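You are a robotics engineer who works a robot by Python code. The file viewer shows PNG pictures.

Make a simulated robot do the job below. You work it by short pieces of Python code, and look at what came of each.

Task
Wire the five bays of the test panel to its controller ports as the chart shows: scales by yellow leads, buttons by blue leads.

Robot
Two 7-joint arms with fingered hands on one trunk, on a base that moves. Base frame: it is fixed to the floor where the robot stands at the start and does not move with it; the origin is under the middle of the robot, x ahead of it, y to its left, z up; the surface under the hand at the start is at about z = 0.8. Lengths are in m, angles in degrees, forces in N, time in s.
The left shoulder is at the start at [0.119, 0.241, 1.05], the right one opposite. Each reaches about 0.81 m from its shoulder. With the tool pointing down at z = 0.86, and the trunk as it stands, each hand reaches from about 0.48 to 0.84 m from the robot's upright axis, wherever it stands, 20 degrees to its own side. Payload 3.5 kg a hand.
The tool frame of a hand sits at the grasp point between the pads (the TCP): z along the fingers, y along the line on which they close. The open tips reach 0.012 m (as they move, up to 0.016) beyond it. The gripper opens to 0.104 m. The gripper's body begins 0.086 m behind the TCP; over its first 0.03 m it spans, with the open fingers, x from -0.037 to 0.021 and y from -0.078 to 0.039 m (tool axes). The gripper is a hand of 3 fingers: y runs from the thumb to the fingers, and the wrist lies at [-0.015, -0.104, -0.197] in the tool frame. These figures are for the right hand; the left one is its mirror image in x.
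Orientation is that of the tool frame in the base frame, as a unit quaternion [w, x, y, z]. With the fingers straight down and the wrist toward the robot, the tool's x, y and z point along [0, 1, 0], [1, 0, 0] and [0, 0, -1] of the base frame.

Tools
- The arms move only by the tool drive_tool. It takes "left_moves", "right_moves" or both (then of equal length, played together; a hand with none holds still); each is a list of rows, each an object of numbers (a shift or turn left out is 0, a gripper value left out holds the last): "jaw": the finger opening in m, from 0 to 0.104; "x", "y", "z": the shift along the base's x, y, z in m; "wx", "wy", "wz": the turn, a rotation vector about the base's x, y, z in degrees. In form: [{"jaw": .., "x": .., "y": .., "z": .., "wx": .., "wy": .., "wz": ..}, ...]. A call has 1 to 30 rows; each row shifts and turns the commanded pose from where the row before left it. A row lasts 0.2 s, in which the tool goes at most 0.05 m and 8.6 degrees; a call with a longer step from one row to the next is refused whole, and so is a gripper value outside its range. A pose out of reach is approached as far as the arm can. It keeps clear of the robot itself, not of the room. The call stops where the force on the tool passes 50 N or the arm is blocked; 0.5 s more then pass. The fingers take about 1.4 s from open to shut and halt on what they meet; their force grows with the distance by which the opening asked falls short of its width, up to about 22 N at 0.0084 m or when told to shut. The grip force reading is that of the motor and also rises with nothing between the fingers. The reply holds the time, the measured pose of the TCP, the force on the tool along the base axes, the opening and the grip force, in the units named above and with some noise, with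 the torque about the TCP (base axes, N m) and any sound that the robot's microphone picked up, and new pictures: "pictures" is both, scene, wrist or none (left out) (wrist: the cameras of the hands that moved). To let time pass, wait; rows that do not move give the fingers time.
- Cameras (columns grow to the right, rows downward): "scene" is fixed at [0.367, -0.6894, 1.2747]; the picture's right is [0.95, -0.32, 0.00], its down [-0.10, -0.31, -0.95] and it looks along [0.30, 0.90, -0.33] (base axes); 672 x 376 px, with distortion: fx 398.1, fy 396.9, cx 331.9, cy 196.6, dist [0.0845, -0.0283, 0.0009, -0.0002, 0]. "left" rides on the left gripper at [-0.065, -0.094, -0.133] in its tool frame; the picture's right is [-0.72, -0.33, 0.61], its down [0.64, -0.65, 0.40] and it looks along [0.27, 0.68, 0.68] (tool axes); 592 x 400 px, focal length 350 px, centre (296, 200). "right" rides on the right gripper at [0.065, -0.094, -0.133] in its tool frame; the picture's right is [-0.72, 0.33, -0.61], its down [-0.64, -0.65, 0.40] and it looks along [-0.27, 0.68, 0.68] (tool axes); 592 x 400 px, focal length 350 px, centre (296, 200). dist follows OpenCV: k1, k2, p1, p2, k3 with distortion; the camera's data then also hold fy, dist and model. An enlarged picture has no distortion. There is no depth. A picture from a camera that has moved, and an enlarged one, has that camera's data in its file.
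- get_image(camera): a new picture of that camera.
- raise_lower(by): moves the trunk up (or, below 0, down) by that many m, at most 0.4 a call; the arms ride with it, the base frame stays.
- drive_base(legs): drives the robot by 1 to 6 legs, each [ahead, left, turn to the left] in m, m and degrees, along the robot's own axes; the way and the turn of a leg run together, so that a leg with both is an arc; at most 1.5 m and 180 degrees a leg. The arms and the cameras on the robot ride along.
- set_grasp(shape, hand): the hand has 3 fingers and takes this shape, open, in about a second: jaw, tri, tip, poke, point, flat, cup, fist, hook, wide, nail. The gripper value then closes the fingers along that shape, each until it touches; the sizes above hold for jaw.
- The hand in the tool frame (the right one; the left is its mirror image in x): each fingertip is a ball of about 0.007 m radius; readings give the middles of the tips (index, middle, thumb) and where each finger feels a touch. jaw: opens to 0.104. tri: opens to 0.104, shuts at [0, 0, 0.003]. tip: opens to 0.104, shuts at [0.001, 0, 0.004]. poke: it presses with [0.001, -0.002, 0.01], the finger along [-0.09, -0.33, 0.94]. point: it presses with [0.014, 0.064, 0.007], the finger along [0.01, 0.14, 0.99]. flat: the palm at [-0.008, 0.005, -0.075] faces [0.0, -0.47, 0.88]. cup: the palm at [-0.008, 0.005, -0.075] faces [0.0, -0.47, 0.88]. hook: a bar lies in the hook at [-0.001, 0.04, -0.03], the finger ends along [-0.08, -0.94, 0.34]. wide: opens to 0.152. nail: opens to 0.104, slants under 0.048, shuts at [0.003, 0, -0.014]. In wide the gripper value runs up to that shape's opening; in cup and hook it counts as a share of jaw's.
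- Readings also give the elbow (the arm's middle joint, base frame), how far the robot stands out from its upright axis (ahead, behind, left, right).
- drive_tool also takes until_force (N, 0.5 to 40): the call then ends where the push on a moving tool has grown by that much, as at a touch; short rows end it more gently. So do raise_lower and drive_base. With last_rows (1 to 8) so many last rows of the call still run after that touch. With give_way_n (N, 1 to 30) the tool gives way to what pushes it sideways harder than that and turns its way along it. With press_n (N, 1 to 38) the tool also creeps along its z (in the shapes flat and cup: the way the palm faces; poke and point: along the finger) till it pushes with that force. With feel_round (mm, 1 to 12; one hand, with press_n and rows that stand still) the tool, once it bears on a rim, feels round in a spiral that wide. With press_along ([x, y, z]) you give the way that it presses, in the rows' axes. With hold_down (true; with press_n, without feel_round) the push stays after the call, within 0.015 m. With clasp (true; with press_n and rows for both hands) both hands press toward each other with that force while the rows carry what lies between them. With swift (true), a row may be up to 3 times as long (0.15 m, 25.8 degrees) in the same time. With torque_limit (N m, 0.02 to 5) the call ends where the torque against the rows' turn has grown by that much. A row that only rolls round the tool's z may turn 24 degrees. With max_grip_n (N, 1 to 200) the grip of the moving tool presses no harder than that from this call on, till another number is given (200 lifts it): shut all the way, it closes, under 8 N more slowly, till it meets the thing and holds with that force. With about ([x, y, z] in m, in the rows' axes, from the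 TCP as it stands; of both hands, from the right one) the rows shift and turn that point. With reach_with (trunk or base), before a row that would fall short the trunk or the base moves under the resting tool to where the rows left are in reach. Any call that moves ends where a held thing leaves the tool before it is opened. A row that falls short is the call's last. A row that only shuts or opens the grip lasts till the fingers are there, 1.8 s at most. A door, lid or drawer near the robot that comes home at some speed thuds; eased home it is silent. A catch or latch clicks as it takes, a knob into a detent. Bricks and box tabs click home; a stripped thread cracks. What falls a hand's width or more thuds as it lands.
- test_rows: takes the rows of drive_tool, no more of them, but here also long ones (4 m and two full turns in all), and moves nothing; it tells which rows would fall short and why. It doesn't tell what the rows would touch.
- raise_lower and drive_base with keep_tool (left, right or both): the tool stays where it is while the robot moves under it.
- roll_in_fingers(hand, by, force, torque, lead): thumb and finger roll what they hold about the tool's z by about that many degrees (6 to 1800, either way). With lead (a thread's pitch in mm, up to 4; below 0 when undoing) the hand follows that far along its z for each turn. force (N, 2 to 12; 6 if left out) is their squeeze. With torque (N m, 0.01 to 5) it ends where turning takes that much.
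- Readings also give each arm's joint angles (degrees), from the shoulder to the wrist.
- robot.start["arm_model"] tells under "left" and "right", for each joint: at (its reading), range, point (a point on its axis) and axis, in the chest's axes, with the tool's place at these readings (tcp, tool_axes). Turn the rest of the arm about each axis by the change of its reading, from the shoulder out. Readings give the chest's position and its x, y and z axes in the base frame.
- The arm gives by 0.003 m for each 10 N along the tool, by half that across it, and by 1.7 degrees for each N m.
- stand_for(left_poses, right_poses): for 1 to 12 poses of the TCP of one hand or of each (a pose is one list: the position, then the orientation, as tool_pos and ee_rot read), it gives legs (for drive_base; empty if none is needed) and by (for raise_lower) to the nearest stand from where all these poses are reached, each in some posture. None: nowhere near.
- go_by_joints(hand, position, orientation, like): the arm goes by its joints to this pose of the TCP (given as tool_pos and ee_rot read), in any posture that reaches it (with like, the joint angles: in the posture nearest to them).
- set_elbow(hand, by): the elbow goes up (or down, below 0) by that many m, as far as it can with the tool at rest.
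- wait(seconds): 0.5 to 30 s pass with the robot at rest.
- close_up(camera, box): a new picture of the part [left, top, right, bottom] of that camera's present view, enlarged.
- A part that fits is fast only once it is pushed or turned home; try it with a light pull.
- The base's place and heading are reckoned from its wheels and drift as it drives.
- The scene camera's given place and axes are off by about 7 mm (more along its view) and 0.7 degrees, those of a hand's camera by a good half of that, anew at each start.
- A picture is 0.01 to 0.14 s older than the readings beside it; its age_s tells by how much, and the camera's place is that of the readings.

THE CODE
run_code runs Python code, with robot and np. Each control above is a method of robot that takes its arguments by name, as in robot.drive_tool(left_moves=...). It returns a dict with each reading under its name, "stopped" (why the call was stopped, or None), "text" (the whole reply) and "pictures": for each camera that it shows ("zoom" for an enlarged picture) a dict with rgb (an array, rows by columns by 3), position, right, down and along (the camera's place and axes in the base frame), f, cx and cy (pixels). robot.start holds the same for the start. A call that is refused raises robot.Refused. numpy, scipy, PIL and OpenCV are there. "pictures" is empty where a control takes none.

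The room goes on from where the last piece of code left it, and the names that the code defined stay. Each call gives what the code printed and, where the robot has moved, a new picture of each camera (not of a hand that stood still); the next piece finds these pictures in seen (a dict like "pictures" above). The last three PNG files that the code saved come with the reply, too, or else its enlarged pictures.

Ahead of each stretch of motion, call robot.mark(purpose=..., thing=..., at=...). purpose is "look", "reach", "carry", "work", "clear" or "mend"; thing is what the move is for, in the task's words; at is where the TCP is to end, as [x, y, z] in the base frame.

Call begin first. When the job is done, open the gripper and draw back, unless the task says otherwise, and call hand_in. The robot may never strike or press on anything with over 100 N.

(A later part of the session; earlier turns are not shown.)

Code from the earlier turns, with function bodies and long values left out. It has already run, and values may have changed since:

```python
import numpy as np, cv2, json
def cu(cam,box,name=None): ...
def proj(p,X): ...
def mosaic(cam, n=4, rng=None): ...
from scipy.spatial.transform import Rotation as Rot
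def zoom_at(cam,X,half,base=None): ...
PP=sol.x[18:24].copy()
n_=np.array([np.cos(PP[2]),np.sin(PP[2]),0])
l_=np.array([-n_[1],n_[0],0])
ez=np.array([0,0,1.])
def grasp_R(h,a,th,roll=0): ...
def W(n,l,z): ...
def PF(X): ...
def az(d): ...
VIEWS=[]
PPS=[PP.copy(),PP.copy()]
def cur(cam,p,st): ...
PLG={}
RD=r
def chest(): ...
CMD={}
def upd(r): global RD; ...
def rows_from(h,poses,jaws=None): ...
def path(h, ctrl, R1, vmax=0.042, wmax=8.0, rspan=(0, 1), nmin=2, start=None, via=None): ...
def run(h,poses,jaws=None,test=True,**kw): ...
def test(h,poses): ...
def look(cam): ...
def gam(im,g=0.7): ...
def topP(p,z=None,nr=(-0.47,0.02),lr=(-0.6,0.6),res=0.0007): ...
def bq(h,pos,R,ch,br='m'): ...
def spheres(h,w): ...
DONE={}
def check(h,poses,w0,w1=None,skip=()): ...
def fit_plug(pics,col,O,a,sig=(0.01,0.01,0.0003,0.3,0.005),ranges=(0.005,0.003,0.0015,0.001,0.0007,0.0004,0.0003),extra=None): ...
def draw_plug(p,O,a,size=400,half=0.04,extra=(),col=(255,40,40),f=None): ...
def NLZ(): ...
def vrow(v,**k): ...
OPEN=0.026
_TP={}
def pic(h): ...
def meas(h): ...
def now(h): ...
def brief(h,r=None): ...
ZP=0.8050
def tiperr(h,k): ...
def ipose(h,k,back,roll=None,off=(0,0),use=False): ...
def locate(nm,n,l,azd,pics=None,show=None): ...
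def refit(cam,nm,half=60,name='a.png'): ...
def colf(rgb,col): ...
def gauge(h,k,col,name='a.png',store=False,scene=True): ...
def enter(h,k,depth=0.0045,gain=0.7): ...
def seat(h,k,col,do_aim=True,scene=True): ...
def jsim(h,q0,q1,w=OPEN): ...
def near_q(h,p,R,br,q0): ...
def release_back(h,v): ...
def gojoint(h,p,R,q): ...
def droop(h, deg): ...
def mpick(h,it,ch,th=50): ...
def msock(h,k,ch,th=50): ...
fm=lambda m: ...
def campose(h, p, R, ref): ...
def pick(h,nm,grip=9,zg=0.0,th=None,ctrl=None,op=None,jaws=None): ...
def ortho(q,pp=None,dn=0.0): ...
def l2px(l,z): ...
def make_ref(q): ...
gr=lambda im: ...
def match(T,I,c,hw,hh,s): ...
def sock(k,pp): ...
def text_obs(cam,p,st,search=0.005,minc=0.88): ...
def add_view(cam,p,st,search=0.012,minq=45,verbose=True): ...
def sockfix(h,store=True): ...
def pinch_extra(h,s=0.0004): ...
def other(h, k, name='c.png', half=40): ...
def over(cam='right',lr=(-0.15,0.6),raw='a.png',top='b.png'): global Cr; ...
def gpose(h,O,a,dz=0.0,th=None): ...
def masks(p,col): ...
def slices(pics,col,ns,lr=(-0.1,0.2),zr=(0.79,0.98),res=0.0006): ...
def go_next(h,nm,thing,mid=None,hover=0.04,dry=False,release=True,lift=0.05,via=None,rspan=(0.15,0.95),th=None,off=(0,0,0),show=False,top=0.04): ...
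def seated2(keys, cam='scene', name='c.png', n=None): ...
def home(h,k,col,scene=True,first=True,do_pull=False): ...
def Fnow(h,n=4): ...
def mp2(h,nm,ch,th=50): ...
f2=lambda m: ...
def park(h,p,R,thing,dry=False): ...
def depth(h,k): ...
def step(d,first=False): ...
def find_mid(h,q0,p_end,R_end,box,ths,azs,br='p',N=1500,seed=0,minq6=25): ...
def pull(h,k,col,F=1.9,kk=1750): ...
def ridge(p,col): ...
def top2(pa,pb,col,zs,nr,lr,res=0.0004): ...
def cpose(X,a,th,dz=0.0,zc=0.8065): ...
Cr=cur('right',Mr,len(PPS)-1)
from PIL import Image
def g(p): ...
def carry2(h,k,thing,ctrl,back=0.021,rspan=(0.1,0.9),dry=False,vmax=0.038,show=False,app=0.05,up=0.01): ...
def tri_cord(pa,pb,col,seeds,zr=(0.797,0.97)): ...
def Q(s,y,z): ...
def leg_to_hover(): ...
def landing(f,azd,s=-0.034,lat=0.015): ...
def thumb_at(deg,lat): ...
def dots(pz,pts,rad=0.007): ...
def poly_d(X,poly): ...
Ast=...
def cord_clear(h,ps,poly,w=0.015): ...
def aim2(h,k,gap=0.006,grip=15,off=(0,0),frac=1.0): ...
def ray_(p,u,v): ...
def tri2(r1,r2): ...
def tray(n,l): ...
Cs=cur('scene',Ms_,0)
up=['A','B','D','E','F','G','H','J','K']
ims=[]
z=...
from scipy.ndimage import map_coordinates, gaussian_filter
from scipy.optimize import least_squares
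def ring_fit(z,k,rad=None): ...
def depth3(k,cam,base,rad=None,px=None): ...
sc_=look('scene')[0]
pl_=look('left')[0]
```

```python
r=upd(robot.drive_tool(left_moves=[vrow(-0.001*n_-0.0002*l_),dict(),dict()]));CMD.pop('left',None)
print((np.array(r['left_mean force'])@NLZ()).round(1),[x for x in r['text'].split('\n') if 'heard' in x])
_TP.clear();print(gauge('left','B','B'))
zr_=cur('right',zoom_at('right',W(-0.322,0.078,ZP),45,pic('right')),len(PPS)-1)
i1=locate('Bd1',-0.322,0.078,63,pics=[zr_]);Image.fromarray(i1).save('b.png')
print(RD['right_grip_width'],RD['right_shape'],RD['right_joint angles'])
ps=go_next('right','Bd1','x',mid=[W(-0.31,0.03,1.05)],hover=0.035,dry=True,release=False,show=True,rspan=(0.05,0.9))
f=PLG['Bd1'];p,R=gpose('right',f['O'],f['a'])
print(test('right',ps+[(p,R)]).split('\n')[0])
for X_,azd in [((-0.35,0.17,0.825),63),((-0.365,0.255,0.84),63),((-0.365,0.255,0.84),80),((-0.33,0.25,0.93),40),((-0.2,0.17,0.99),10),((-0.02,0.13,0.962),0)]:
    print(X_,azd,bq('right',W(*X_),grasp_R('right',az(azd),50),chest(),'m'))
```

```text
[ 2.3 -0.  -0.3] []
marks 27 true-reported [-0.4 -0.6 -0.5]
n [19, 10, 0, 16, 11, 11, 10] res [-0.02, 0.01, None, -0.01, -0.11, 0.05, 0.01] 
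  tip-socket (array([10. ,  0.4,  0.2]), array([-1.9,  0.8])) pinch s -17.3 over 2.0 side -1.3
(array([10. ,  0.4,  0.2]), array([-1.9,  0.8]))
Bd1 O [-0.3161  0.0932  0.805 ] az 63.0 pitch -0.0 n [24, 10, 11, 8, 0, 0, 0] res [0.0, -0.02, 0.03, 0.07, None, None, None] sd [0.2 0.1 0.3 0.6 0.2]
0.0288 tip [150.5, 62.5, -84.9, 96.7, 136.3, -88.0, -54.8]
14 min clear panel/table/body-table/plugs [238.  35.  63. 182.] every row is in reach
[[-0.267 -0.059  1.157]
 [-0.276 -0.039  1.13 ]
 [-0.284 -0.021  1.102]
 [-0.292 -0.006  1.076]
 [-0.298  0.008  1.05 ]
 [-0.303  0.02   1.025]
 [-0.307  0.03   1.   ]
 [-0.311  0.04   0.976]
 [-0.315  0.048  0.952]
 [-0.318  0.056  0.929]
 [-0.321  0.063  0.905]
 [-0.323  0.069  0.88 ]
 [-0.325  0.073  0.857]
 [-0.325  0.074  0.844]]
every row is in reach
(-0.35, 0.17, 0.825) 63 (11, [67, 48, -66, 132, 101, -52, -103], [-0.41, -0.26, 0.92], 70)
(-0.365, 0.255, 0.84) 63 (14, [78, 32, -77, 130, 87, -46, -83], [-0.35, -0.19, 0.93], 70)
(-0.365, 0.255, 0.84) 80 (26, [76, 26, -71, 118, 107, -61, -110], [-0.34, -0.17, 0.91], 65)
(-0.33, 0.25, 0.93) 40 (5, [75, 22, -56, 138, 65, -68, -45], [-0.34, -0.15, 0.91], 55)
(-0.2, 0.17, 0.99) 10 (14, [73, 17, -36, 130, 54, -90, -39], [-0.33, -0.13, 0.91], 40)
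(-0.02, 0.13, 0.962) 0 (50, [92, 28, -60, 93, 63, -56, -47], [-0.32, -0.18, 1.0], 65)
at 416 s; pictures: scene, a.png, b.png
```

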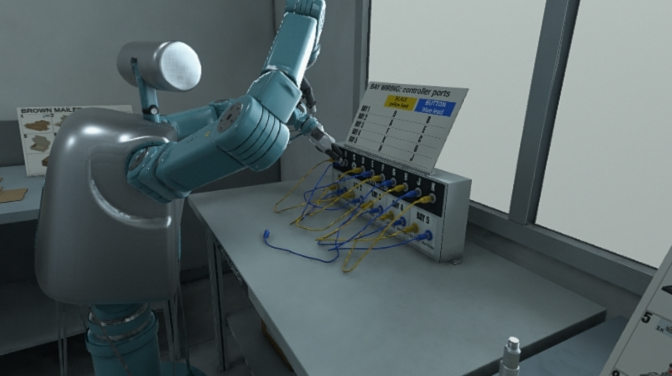

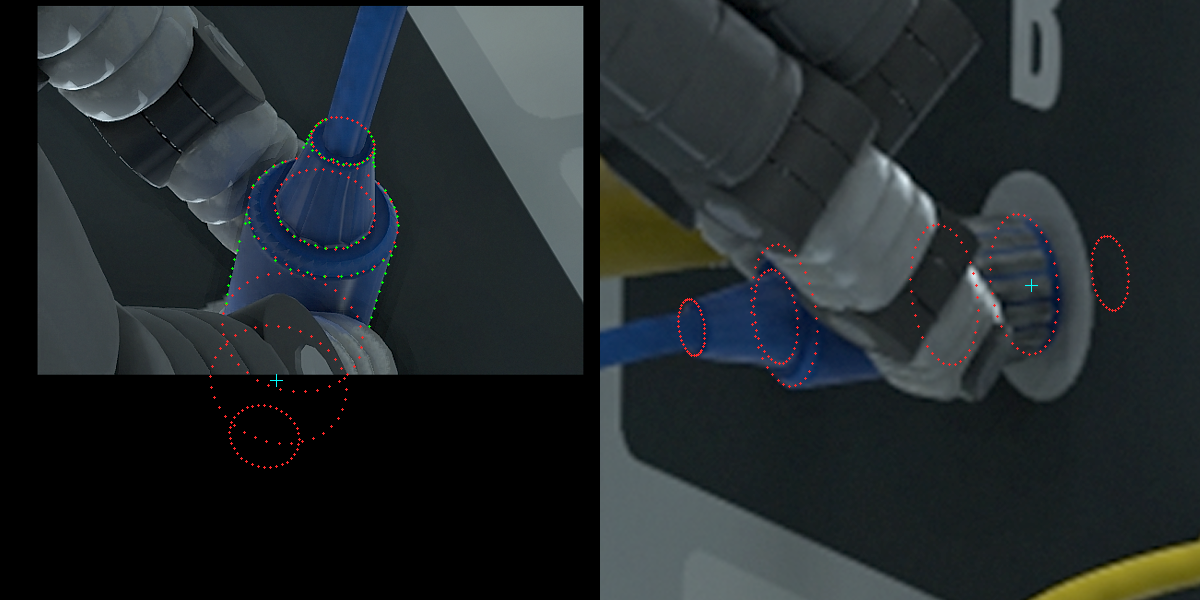

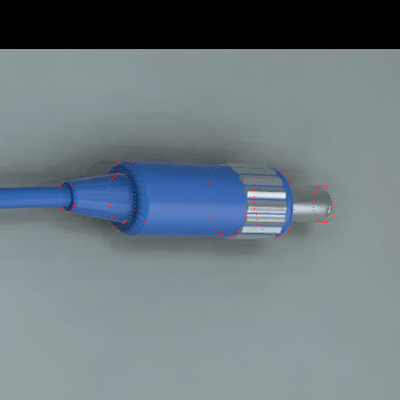

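```python
pL=W(-0.26,0.425,1.18);RL=grasp_R('left',az(-8),25)
def both_paths():
    p0,_=meas('left');psL=path('left',[p0-0.035*n_+[0,0,0.045],p0-0.08*n_+[0,0,0.13],pL],RL,rspan=(0.2,1),nmin=14)
    f=PLG['Bd1'];p1,R1=gpose('right',f['O'],f['a'],0.035)
    psR=path('right',[W(-0.31,0.03,1.05),p1+[0,0,0.04],p1],R1,rspan=(0.05,0.9),nmin=len(psL))
    while len(psL)<len(psR): psL.append(psL[-1])
    return psL,psR
psL,psR=both_paths();print(len(psL),len(psR),check('left',psL[1:],OPEN))
t=robot.test_rows(left_moves=rows_from('left',psL),right_moves=rows_from('right',psR))['text'].split('\n')[0];print(t)
if 'every row' in t:
    robot.mark(purpose='clear',thing='plug in port B',at=pL.tolist())
    r=upd(robot.drive_tool(left_moves=[dict(jaw=OPEN)]));print(r['left_grip_width'],r['stopped'],r.get('left_touch'))
    psL,psR=both_paths();f=PLG['Bd1']
    robot.mark(purpose='reach',thing='free plug of the blue lead of bay 3 button',at=gpose('right',f['O'],f['a'])[0].tolist())
    r=upd(robot.drive_tool(left_moves=rows_from('left',psL),right_moves=rows_from('right',psR)));CMD['left']=psL[-1];CMD['right']=psR[-1]
    brief('left');brief('right');print(PF(np.array(RD['right_elbow'])))
    refit('right','Bd1',half=80)
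    over('left',lr=(-0.35,0.45),raw='c.png',top='b.png')
```

```text
14 14 min clear panel/table/body-table/plugs [ 38. 193. 243.  26.]
every row is in reach
0.0261 None None
t 420.9 stopped None | PF [-0.2606  0.4237  1.1797] F [-0.3  0.2 -0.4] w 0.0263 g 0.1 q [140, 60, -70, 96, 131, -92, -50] rd-pic [ 0.4 -1.2  0.2] err [-0.6 -1.3 -0.3] 0.5
t 420.9 stopped None | PF [-0.3238  0.0757  0.8425] F [-0.4 -0.2 -0.2] w 0.0288 g 0.0 q [100, 67, -98, 128, 136, -48, -137] rd-pic [-3.5 -0.6  2. ] err [ 1.1  1.6 -1.1] 0.2
[-0.4516 -0.3239  1.0354]
Bd1 O [-0.3136  0.0953  0.805 ] az 62.4 pitch 0.3 n [23, 7, 9, 13, 11, 11, 11] res [0.03, 0.06, 0.0, -0.01, -0.15, 0.0, 0.08] sd [0.5 0.3 0.2 0.3 0.3] moved [ 2.5  2.2 -0. ]
at 421 s; pictures: scene, right, left, a.png, c.png, b.png
```

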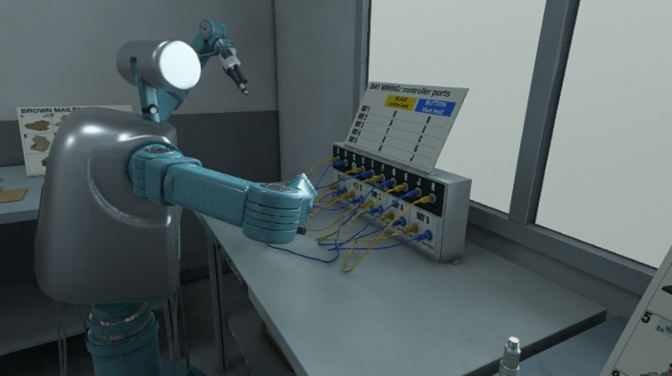

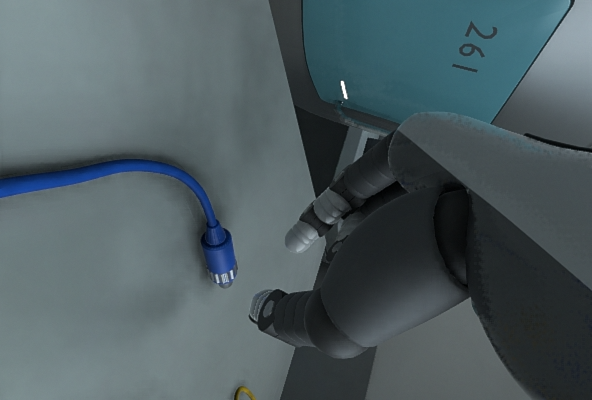

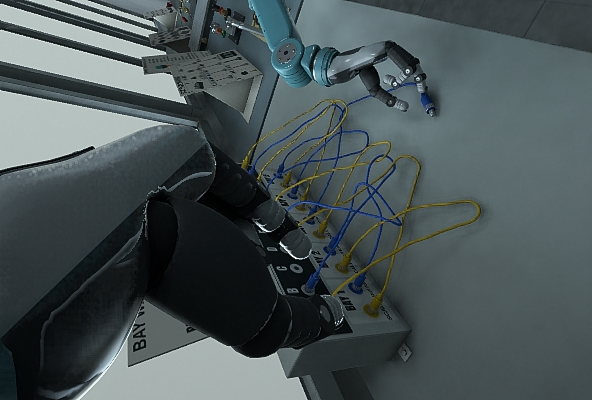

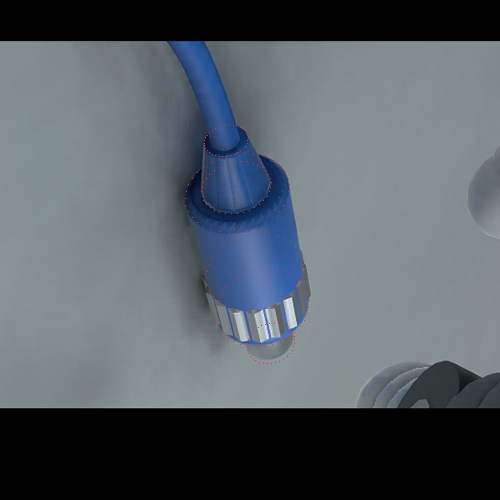

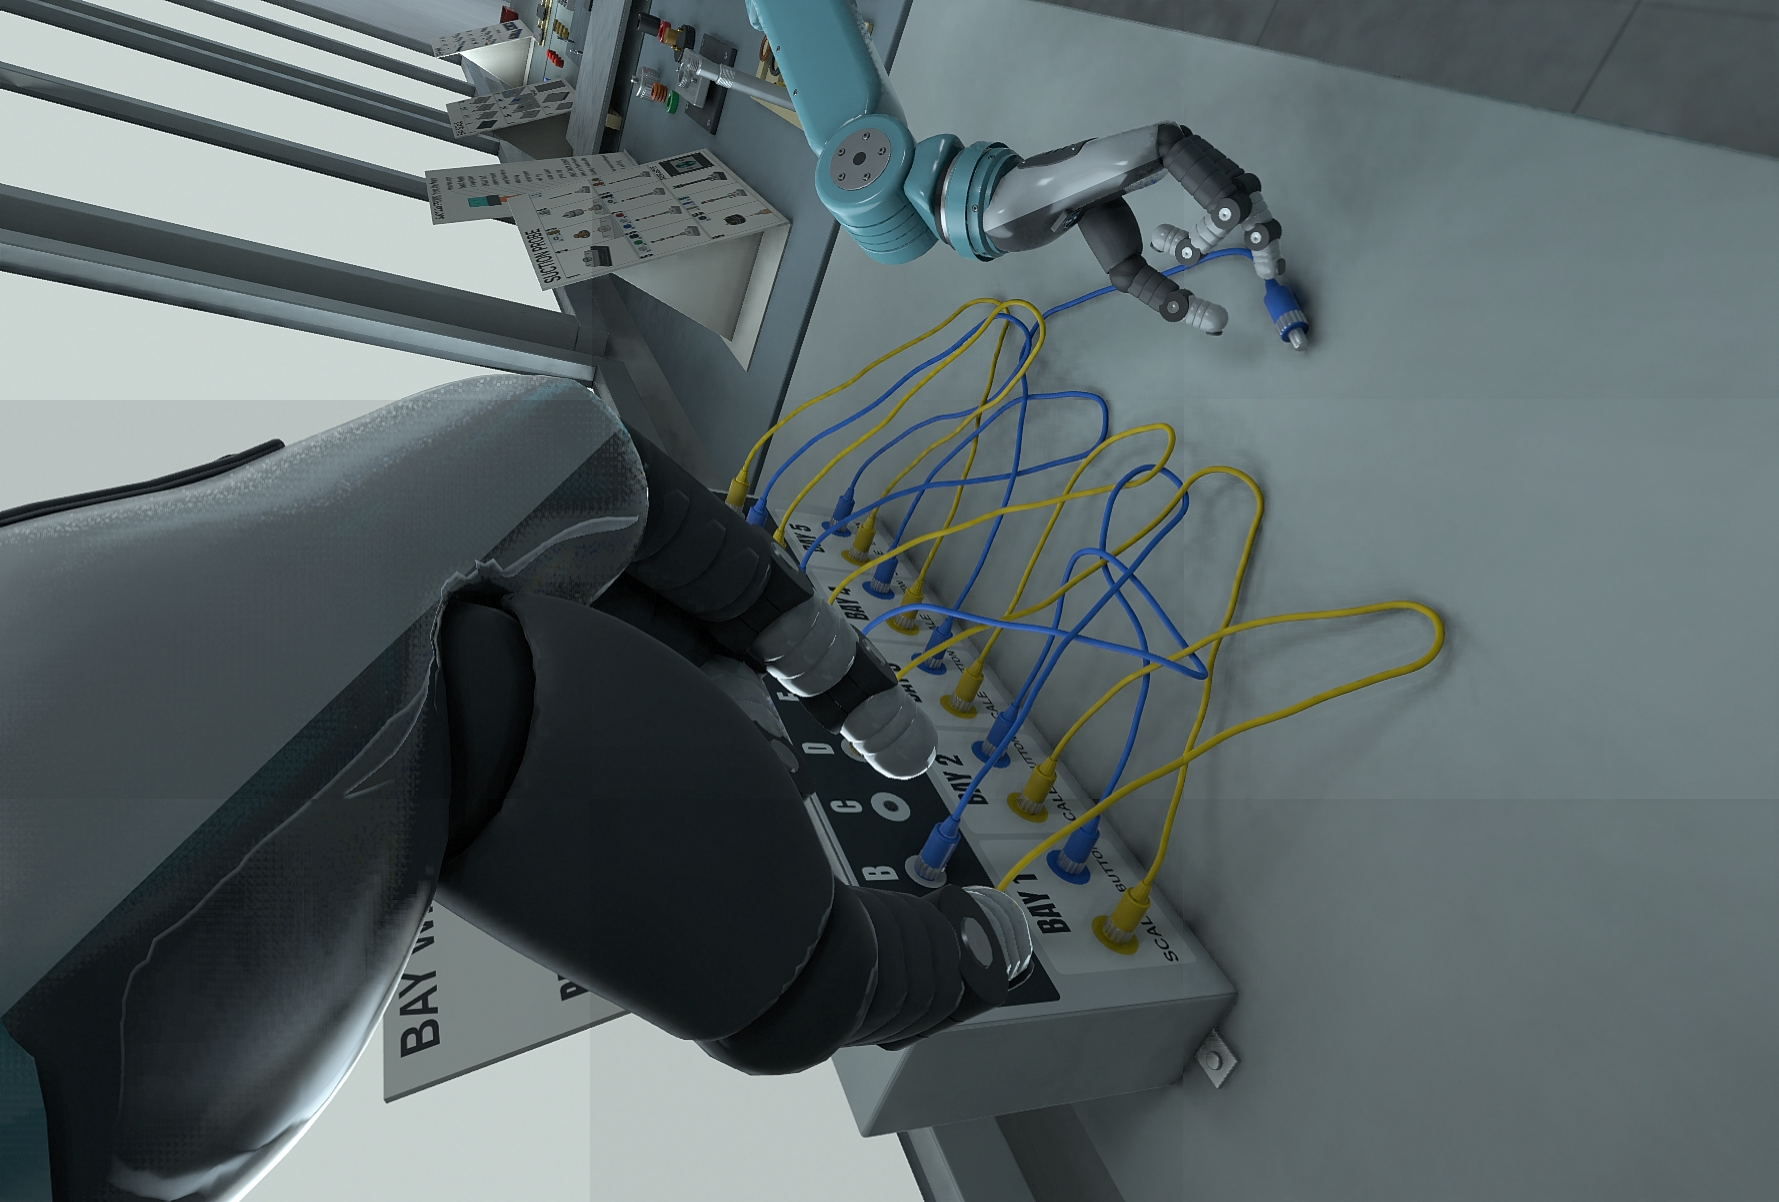

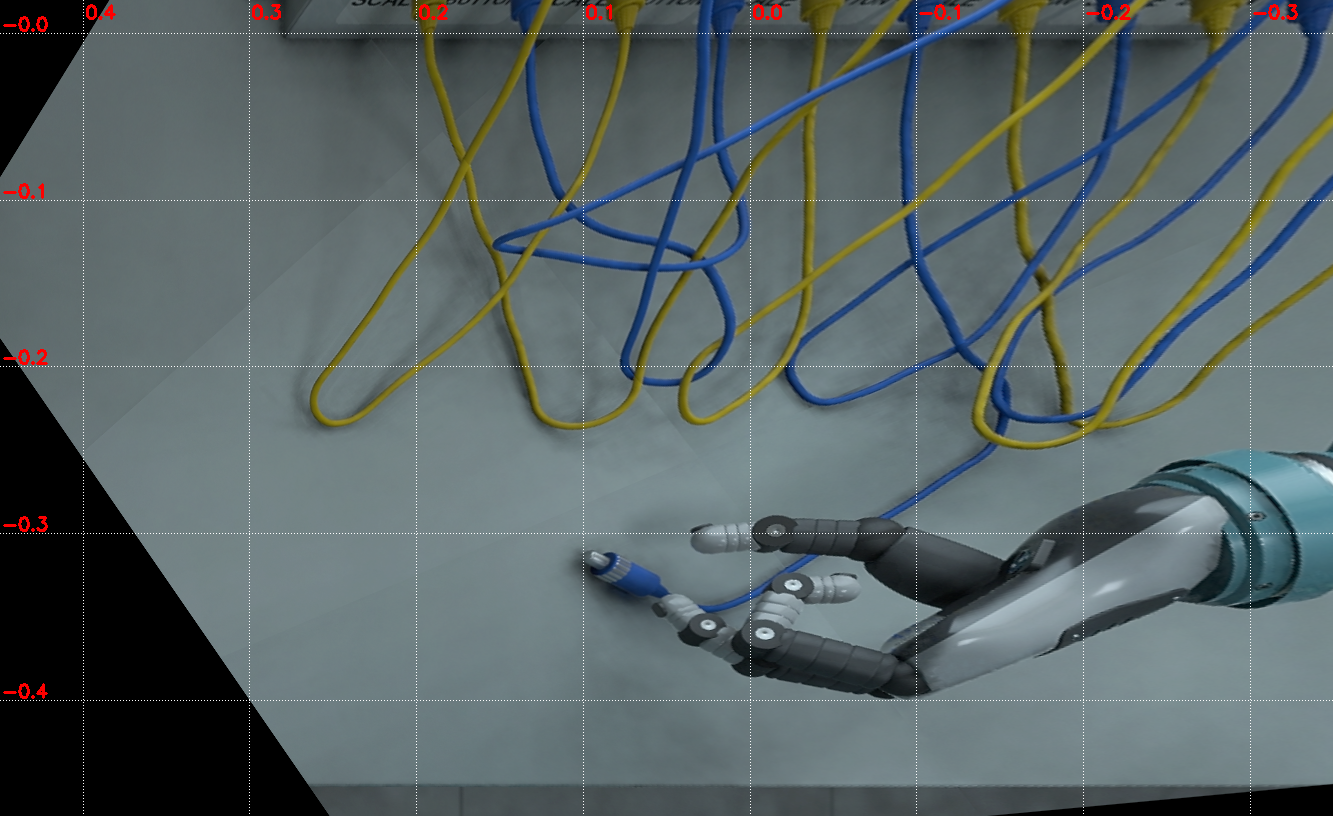

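```python
f=PLG['Bd1'];p,R=gpose('right',f['O'],f['a'],0,50);ps=path('right',[p+[0,0,0.02],p],R,vmax=0.018,rspan=(0,0.6))
t=test('right',ps).split('\n')[0];print(t,check('right',ps,0.026))
if 'every row' in t: pick('right','Bd1',grip=15)
```

```text
every row is in reach min clear panel/table/body-table/plugs [238.   0.  28. 181.]
t 422.1 stopped None | PF [-0.3239  0.075   0.8088] F [-0.1 -0.4  1. ] w 0.0288 g 0.0 q [95, 66, -99, 126, 134, -45, -141] rd-pic [-1.4  1.7  3.7] err [-1.3 -1.3  0.3] 0.4
short of aim [ 1.3  1.3 -0.3]
t 424.3 stopped None | PF [-0.3238  0.0749  0.8092] F [0.6 0.6 1.2] w 0.0132 g 15.2 q [95, 66, -99, 126, 134, -45, -140] rd-pic [-1.5  1.7  3.7] 
   > right_touch: [[0.0022, 0.0067, 0.0044], -, [0.0011, -0.0077, 0.0031]]
[[0.0002, 0.0115, 0.003], [-0.0091, -0.0034, -0.0552], [-0.0002, -0.0114, 0.0026]]
O [-0.3148  0.094   0.8042] az 61.8 pitch 0.6 n [19, 2, 0, 12, 9, 11, 10] res [0.02, 0.2, None, 0.0, -0.17, 0.03, 0.03] sd [0.5 0.3 0.1 0.6 0.3] 
 pinch s -18.8 over 3.3 side 1.0
at 424 s; pictures: scene, right, a.png
```

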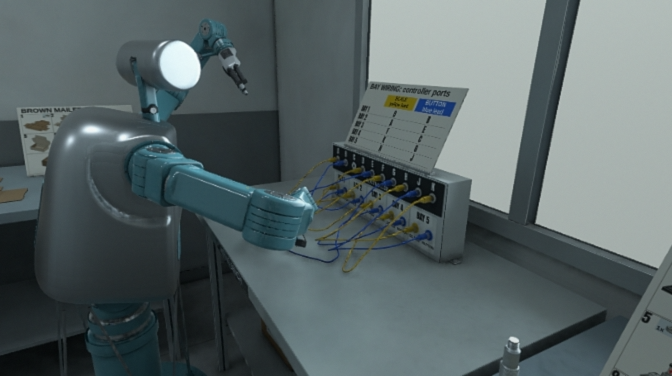

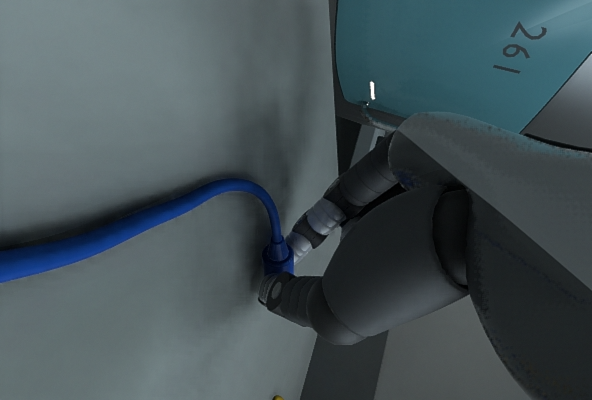

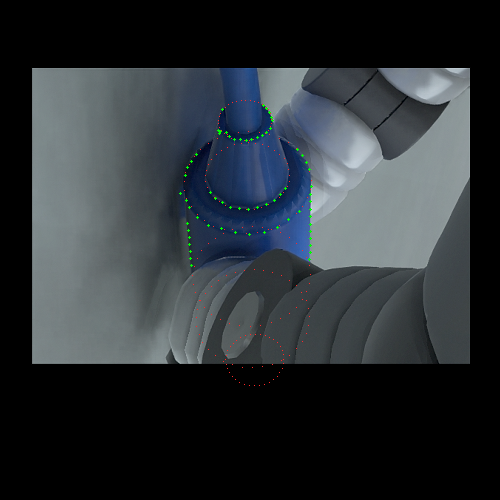

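```python
h='right';p0,Ra=now(h)
Rfar=Rot.from_rotvec([0,0,np.radians(10)]).as_matrix()@Ra
ps=path(h,[p0+[0,0,0.02]+0.01*l_-0.005*n_,W(-0.35,0.17,0.825),W(-0.36,0.245,0.835)],Rfar,vmax=0.035)
t=test(h,ps).split('\n')[0];print(len(ps),t[:200],check(h,ps[1:],0.015));print(PF(np.array([x[0] for x in ps])).round(3).tolist())
if 'every row' in t:
    robot.mark(purpose='carry',thing='blue lead to port C',at=ipose(h,'C',0,None)[0].tolist())
    r=run(h,ps);print(r['right_fingertips'])
    over('left',lr=(-0.35,0.45),raw=None,top='b.png')
    Image.fromarray(gam(Cr['rgb'][100:1100,650:1779],0.8)).save('c.png')
    Ms_=mosaic('scene',6,rng=[220,120,480,310]);Cs=cur('scene',Ms_,0)
    u_,v_=proj(Cs,W(-0.2,0.0,0.85));Image.fromarray(gam(Cs['rgb'][int(v_-450):int(v_+420),int(u_-480):int(u_+780)],0.8)).save('a.png')
```

```text
7 every row is in reach min clear panel/table/body-table/plugs [238.  15.  42. 181.]
[[-0.327, 0.085, 0.817], [-0.335, 0.113, 0.823], [-0.342, 0.144, 0.826], [-0.348, 0.175, 0.829], [-0.354, 0.207, 0.831], [-0.358, 0.234, 0.834], [-0.36, 0.245, 0.835]]
t 426.2 stopped None | PF [-0.359   0.2463  0.8343] F [ 1.   0.3 -1.3] w 0.0127 g 15.0 q [103, 32, -103, 123, 125, -31, -117] rd-pic [-1.7 -0.8  2.3] err [ 1.   1.3 -0.7] 0.3
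   > right_touch: [[0.0019, 0.0065, 0.0043], -, [0.002, -0.0075, 0.003]]
[[0.0002, 0.0115, 0.003], [-0.0093, -0.0027, -0.0585], [0.0007, -0.0127, 0.0013]]
at 426 s; pictures: scene, right, b.png, c.png, a.png
```

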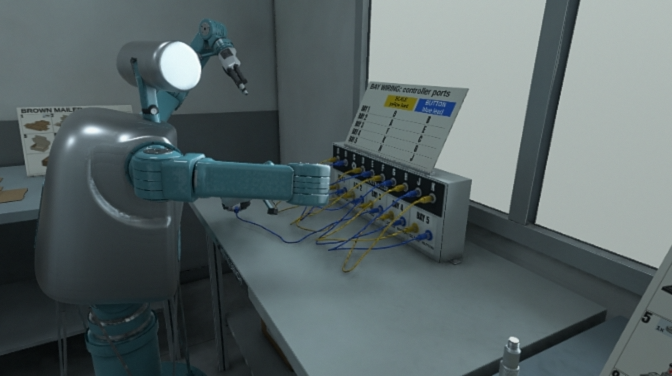

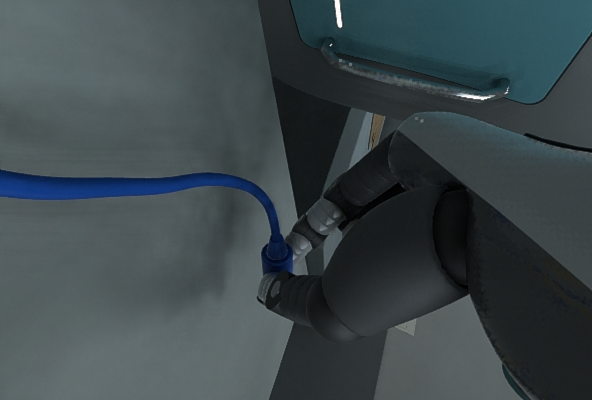

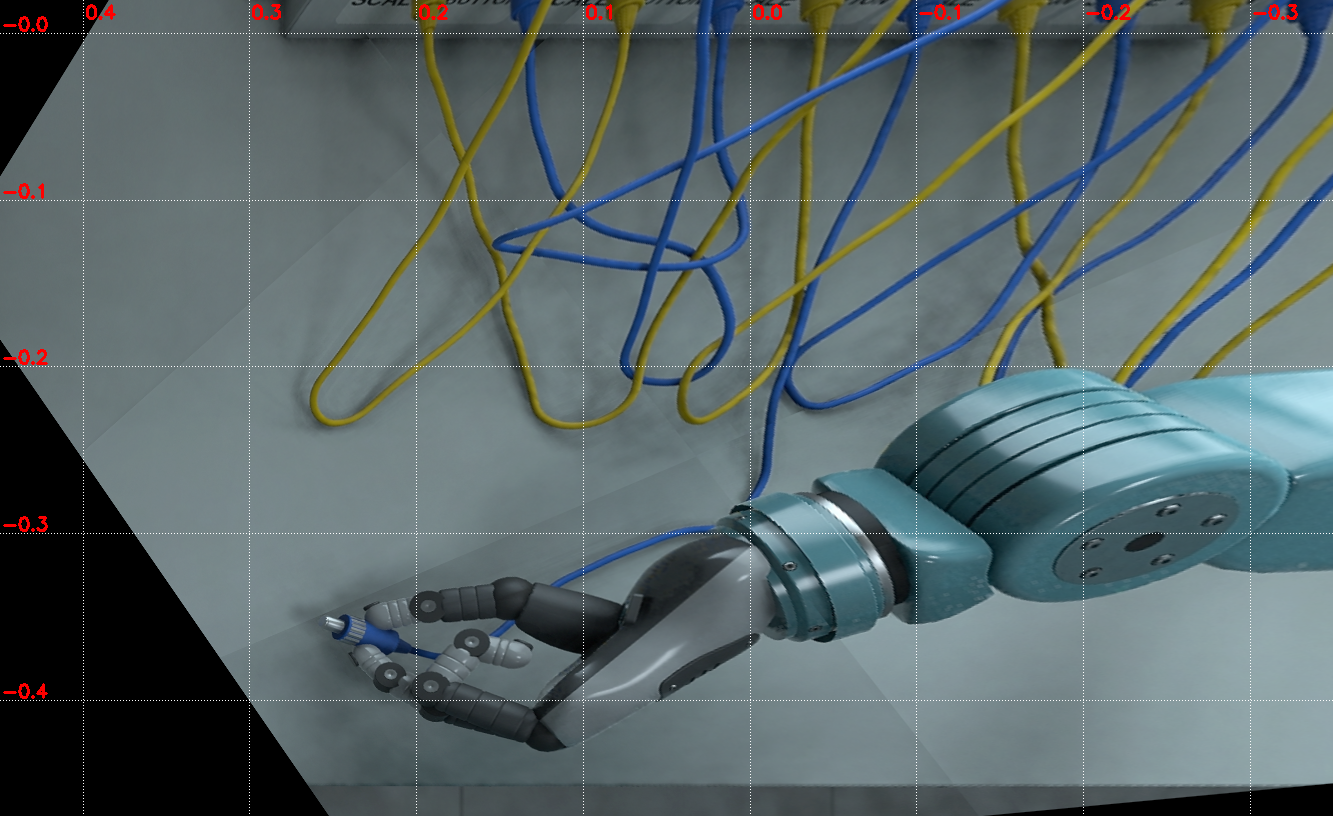

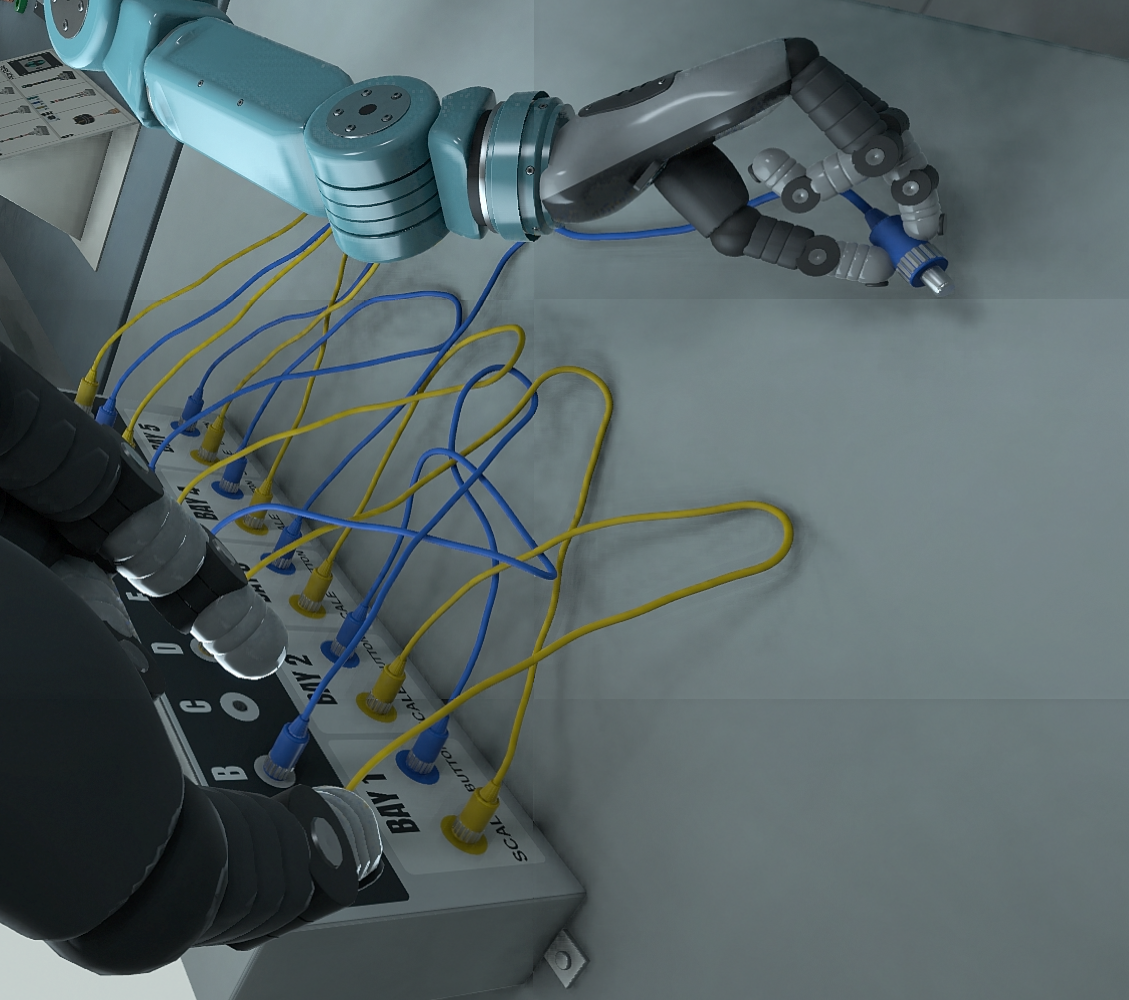

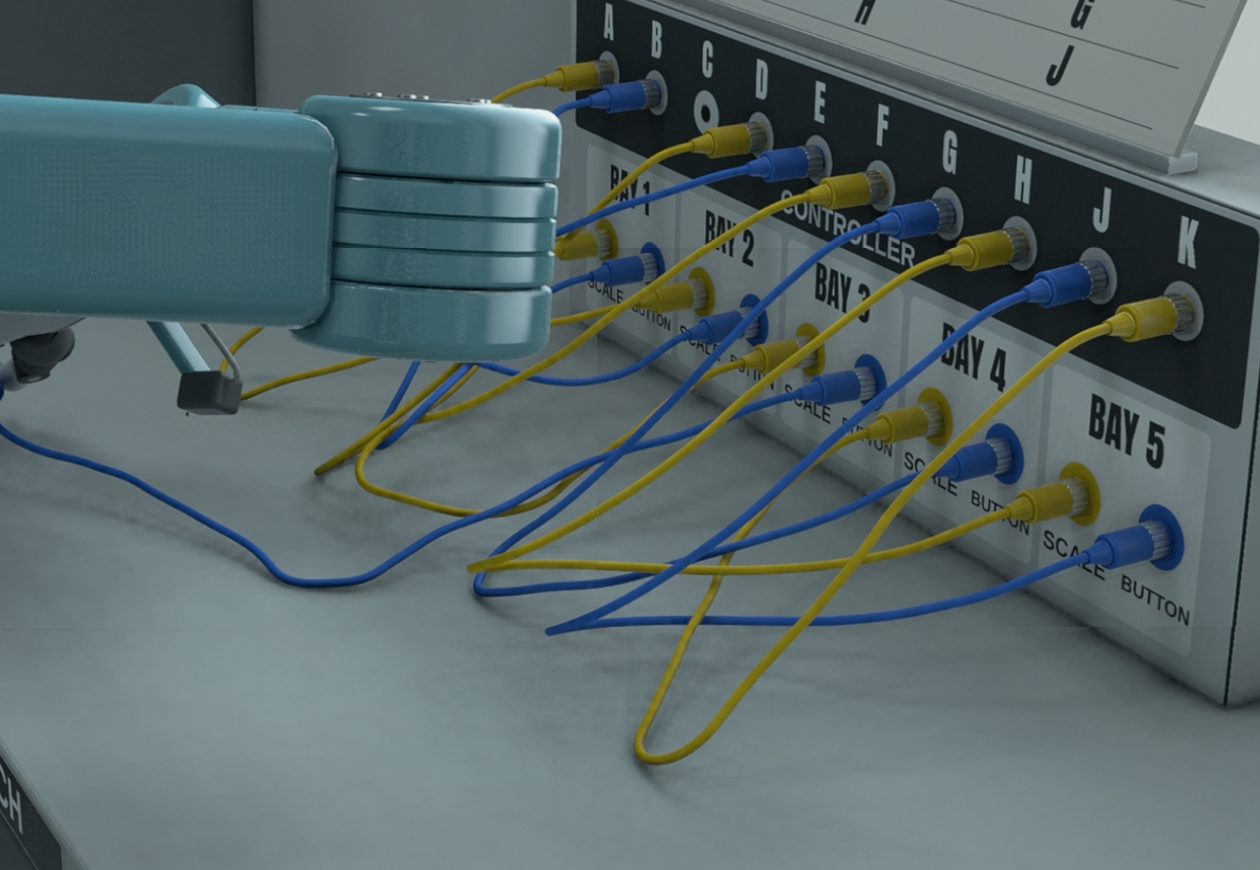

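```python
h='right';droop(h,4);p0,_=now(h);p1,R1=ipose(h,'C',0.022,None)
Bst=[W(*x) for x in [(0,0.182,0.958),(-0.04,0.182,0.958),(-0.07,0.175,0.945),(-0.15,0.14,0.87),(-0.21,0.10,0.815)]]
Est=[W(*x) for x in [(0,0.026,0.958),(-0.04,0.026,0.958),(-0.08,0.05,0.94),(-0.15,0.15,0.89),(-0.16,0.2,0.87)]]
sel=None
for ctrl,rs in [([W(-0.35,0.245,0.90),W(-0.30,0.21,0.98),W(-0.18,0.15,1.0)],(0.25,0.9)),([W(-0.35,0.245,0.90),W(-0.27,0.21,0.98),W(-0.16,0.15,1.0)],(0.35,0.92))]:
    ps=path(h,ctrl+[p1-0.045*n_+[0,0,0.015],p1],R1,vmax=0.038,rspan=rs)
    t=test(h,ps).split('\n')[0];print(len(ps),t[:200],check(h,ps[1:],0.015));print(cord_clear(h,ps,Bst),cord_clear(h,ps,Est),min(cord_clear(h,ps,Ast)))
    if sel is None and 'every row' in t: sel=(ctrl,rs)
if sel:
    r=carry2(h,'C','blue lead to port C',sel[0],back=0.022,vmax=0.038,app=0.045,up=0.015,rspan=sel[1])
    _TP.clear(); print(gauge(h,'C','B',store=True))
```

```text
17 every row is in reach min clear panel/table/body-table/plugs [ 32.  74. 101.  12.]
[101, 117, 133, 148, 140, 131, 122, 111, 99, 88, 78, 69, 56, 42, 32, 24, 22] [134, 143, 142, 132, 124, 115, 105, 96, 88, 81, 74, 68, 62, 58, 53, 53, 54] 67
17 every row is in reach min clear panel/table/body-table/plugs [ 32.  74. 101.  12.]
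[101, 114, 128, 136, 125, 113, 104, 93, 83, 74, 66, 60, 49, 38, 31, 24, 22] [134, 140, 135, 120, 107, 98, 90, 83, 79, 74, 69, 65, 61, 57, 53, 53, 54] 67
17 min clear panel/table/body-table/plugs [ 32.  74. 101.  12.] every row is in reach
t 428.6 stopped stopped in row 10 (right hand): the held thing left the tool; the commanded pose is now the measured one | PF [-0.222   0.1793  0.973 ] F [ 0.4 -0.2  0.1] w 0.0001 g 4.6 q [123, 44, -98, 116, 131, -35, -95] rd-pic [-2.8 -0.3  0.6] 
   > heard: thud
[[0.0009, 0.0073, 0.0048], [-0.0086, -0.0036, -0.047], [0.0002, -0.0072, 0.0036]]
marks 0 true-reported [0. 0. 0.]
Traceback (most recent call last):
  File "code221", line 11, in <module>
    _TP.clear(); print(gauge(h,'C','B',store=True))
                       ~~~~~^^^^^^^^^^^^^^^^^^^^^^
  File "code56", line 9, in gauge
    sockfix(h,store);inhand(h,k,col,name=name,scene=scene);return tiperr(h,k)
                     ~~~~~~^^^^^^^^^^^^^^^^^^^^^^^^^^^^^^^
  File "code48", line 38, in inhand
    f=best_;set_held(h,f['O'],f['a']);d=M-f['O'];up=frame(f['a'])[1]
                       ~^^^^^
TypeError: 'NoneType' object is not subscriptable
at 429 s; pictures: scene, right, 2890_zoom.png, 2891_zoom.png, 2893_zoom.png
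```

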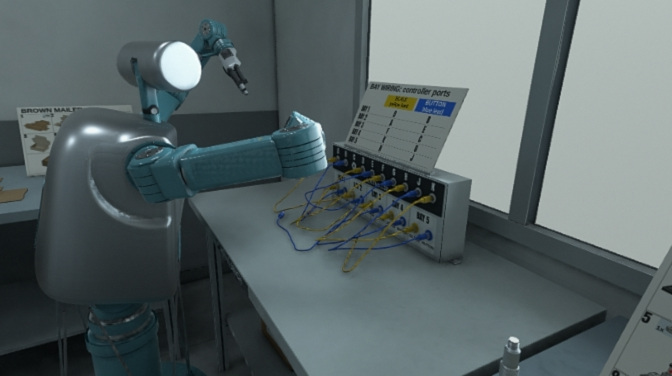

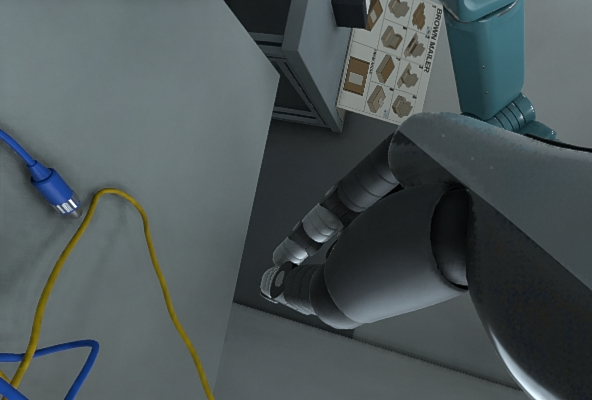

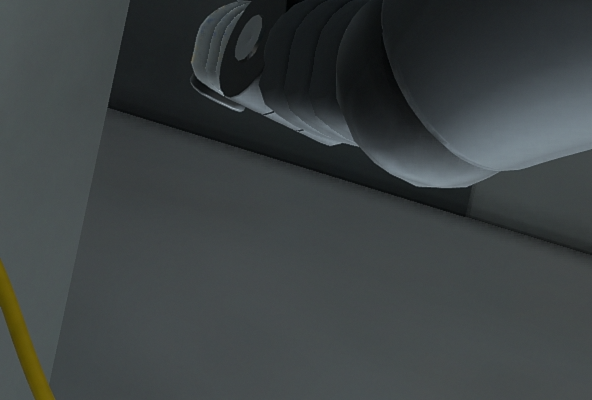

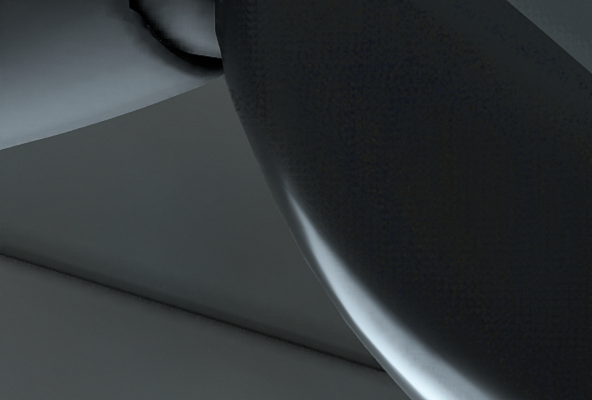

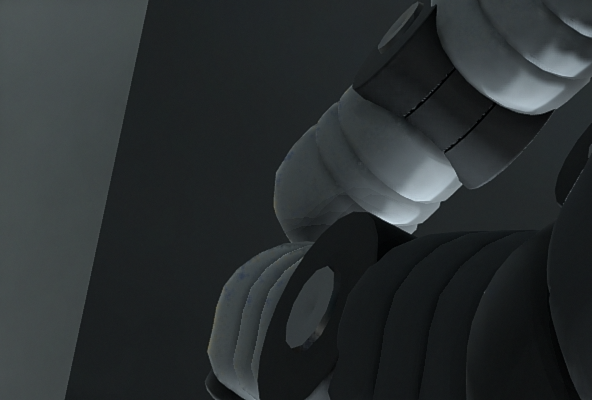

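```python
over('left',lr=(-0.35,0.45),raw=None,top='b.png');Cl=Cr
Mr_=mosaic('right',2);Crr=cur('right',Mr_,len(PPS)-1)
Image.fromarray(topP(Crr,nr=(-0.4,-0.1),lr=(0.05,0.35),res=0.0004)).save('c.png')
Ms_=mosaic('scene',6,rng=[220,120,480,310]);Cs=cur('scene',Ms_,0)
u_,v_=proj(Cs,W(-0.2,0.05,0.85));Image.fromarray(gam(Cs['rgb'][int(v_-350):int(v_+380),int(u_-420):int(u_+700)],0.8)).save('a.png')
print(len(VIEWS))
```

```text
Traceback (most recent call last):
  File "code222", line 3, in <module>
    Image.fromarray(topP(Crr,nr=(-0.4,-0.1),lr=(0.05,0.35),res=0.0004)).save('c.png')
                    ~~~~^^^^^^^^^^^^^^^^^^^^^^^^^^^^^^^^^^^^^^^^^^^^^^
  File "code27", line 12, in topP
    r=int((nr[1]-x)/res);im[r,::3]=255;cv2.putText(im,'%.1f'%x,(2,r-3),0,0.6,(255,0,0),2)
                         ~~^^^^^^^
IndexError: index 750 is out of bounds for axis 0 with size 750
at 429 s; pictures: b.png
```

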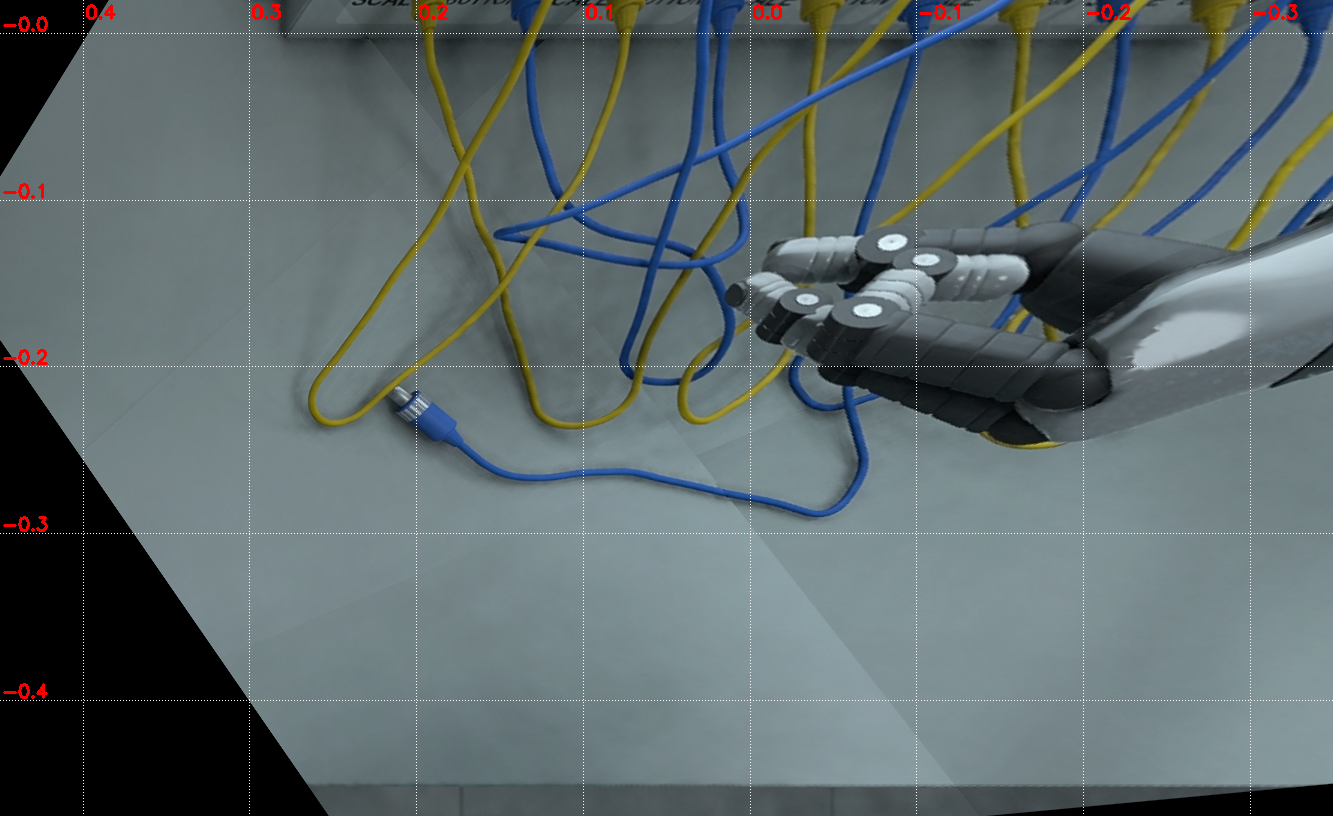

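```python
zr_=cur('right',zoom_at('right',W(-0.231,0.194,ZP),60,pic('right')),len(PPS)-1)
i1=locate('Bd1',-0.231,0.194,45,pics=[zr_,Cl]);Image.fromarray(np.hstack([i1,draw_plug(Cl,PLG['Bd1']['O'],PLG['Bd1']['a'],400,0.05)])).save('b.png')
Ms_=mosaic('scene',6,rng=[220,120,480,310]);Cs=cur('scene',Ms_,0)
u_,v_=proj(Cs,W(-0.2,0.05,0.85));Image.fromarray(gam(Cs['rgb'][int(v_-350):int(v_+380),int(u_-420):int(u_+700)],0.8)).save('a.png')
f=PLG['Bd1'];h='right';p1,R1=gpose(h,f['O'],f['a'],0.03);p0,_=now(h)
ps=path(h,[(p0+p1)/2-0.01*n_,p1],R1,rspan=(0,0.8),vmax=0.035);p,R=gpose(h,f['O'],f['a'])
print(test(h,ps+[(p,R)]).split('\n')[0],check(h,ps+[(p,R)],OPEN))
A_=spheres(h,OPEN);print(np.c_[PF(A_[:,:3]@R.T+p),A_[:,3]].round(3))
def lray(n,l):
    d=W(n,l,0.805)-Cl['position'];return Cl['position'],d/np.linalg.norm(d)
print(len(VIEWS))
```

```text
Bd1 O [-0.2179  0.2119  0.8049] az 50.8 pitch 0.1 n [40, 13, 10, 19, 0, 0, 0] res [-0.01, -0.03, -0.19, -0.09, None, None, None] sd [0.1 0.1 0.2 0.2 0.2]
every row is in reach min clear panel/table/body-table/plugs [181.   0.  28. 123.]
[[-0.244  0.208  0.806  0.008]
 [-0.257  0.205  0.813  0.011]
 [-0.279  0.196  0.823  0.012]
 [-0.296  0.162  0.85   0.013]
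 [-0.243  0.188  0.835  0.011]
 [-0.261  0.202  0.839  0.012]
 [-0.285  0.176  0.871  0.013]
 [-0.214  0.185  0.807  0.008]
 [-0.216  0.168  0.816  0.012]
 [-0.225  0.143  0.834  0.013]
 [-0.244  0.123  0.856  0.018]
 [-0.273  0.143  0.876  0.028]
 [-0.253  0.104  0.893  0.028]
 [-0.243  0.069  0.917  0.04 ]
 [-0.239  0.02   0.947  0.058]
 [-0.248  0.009  0.85   0.024]]
54
at 429 s; pictures: scene, b.png, a.png
```

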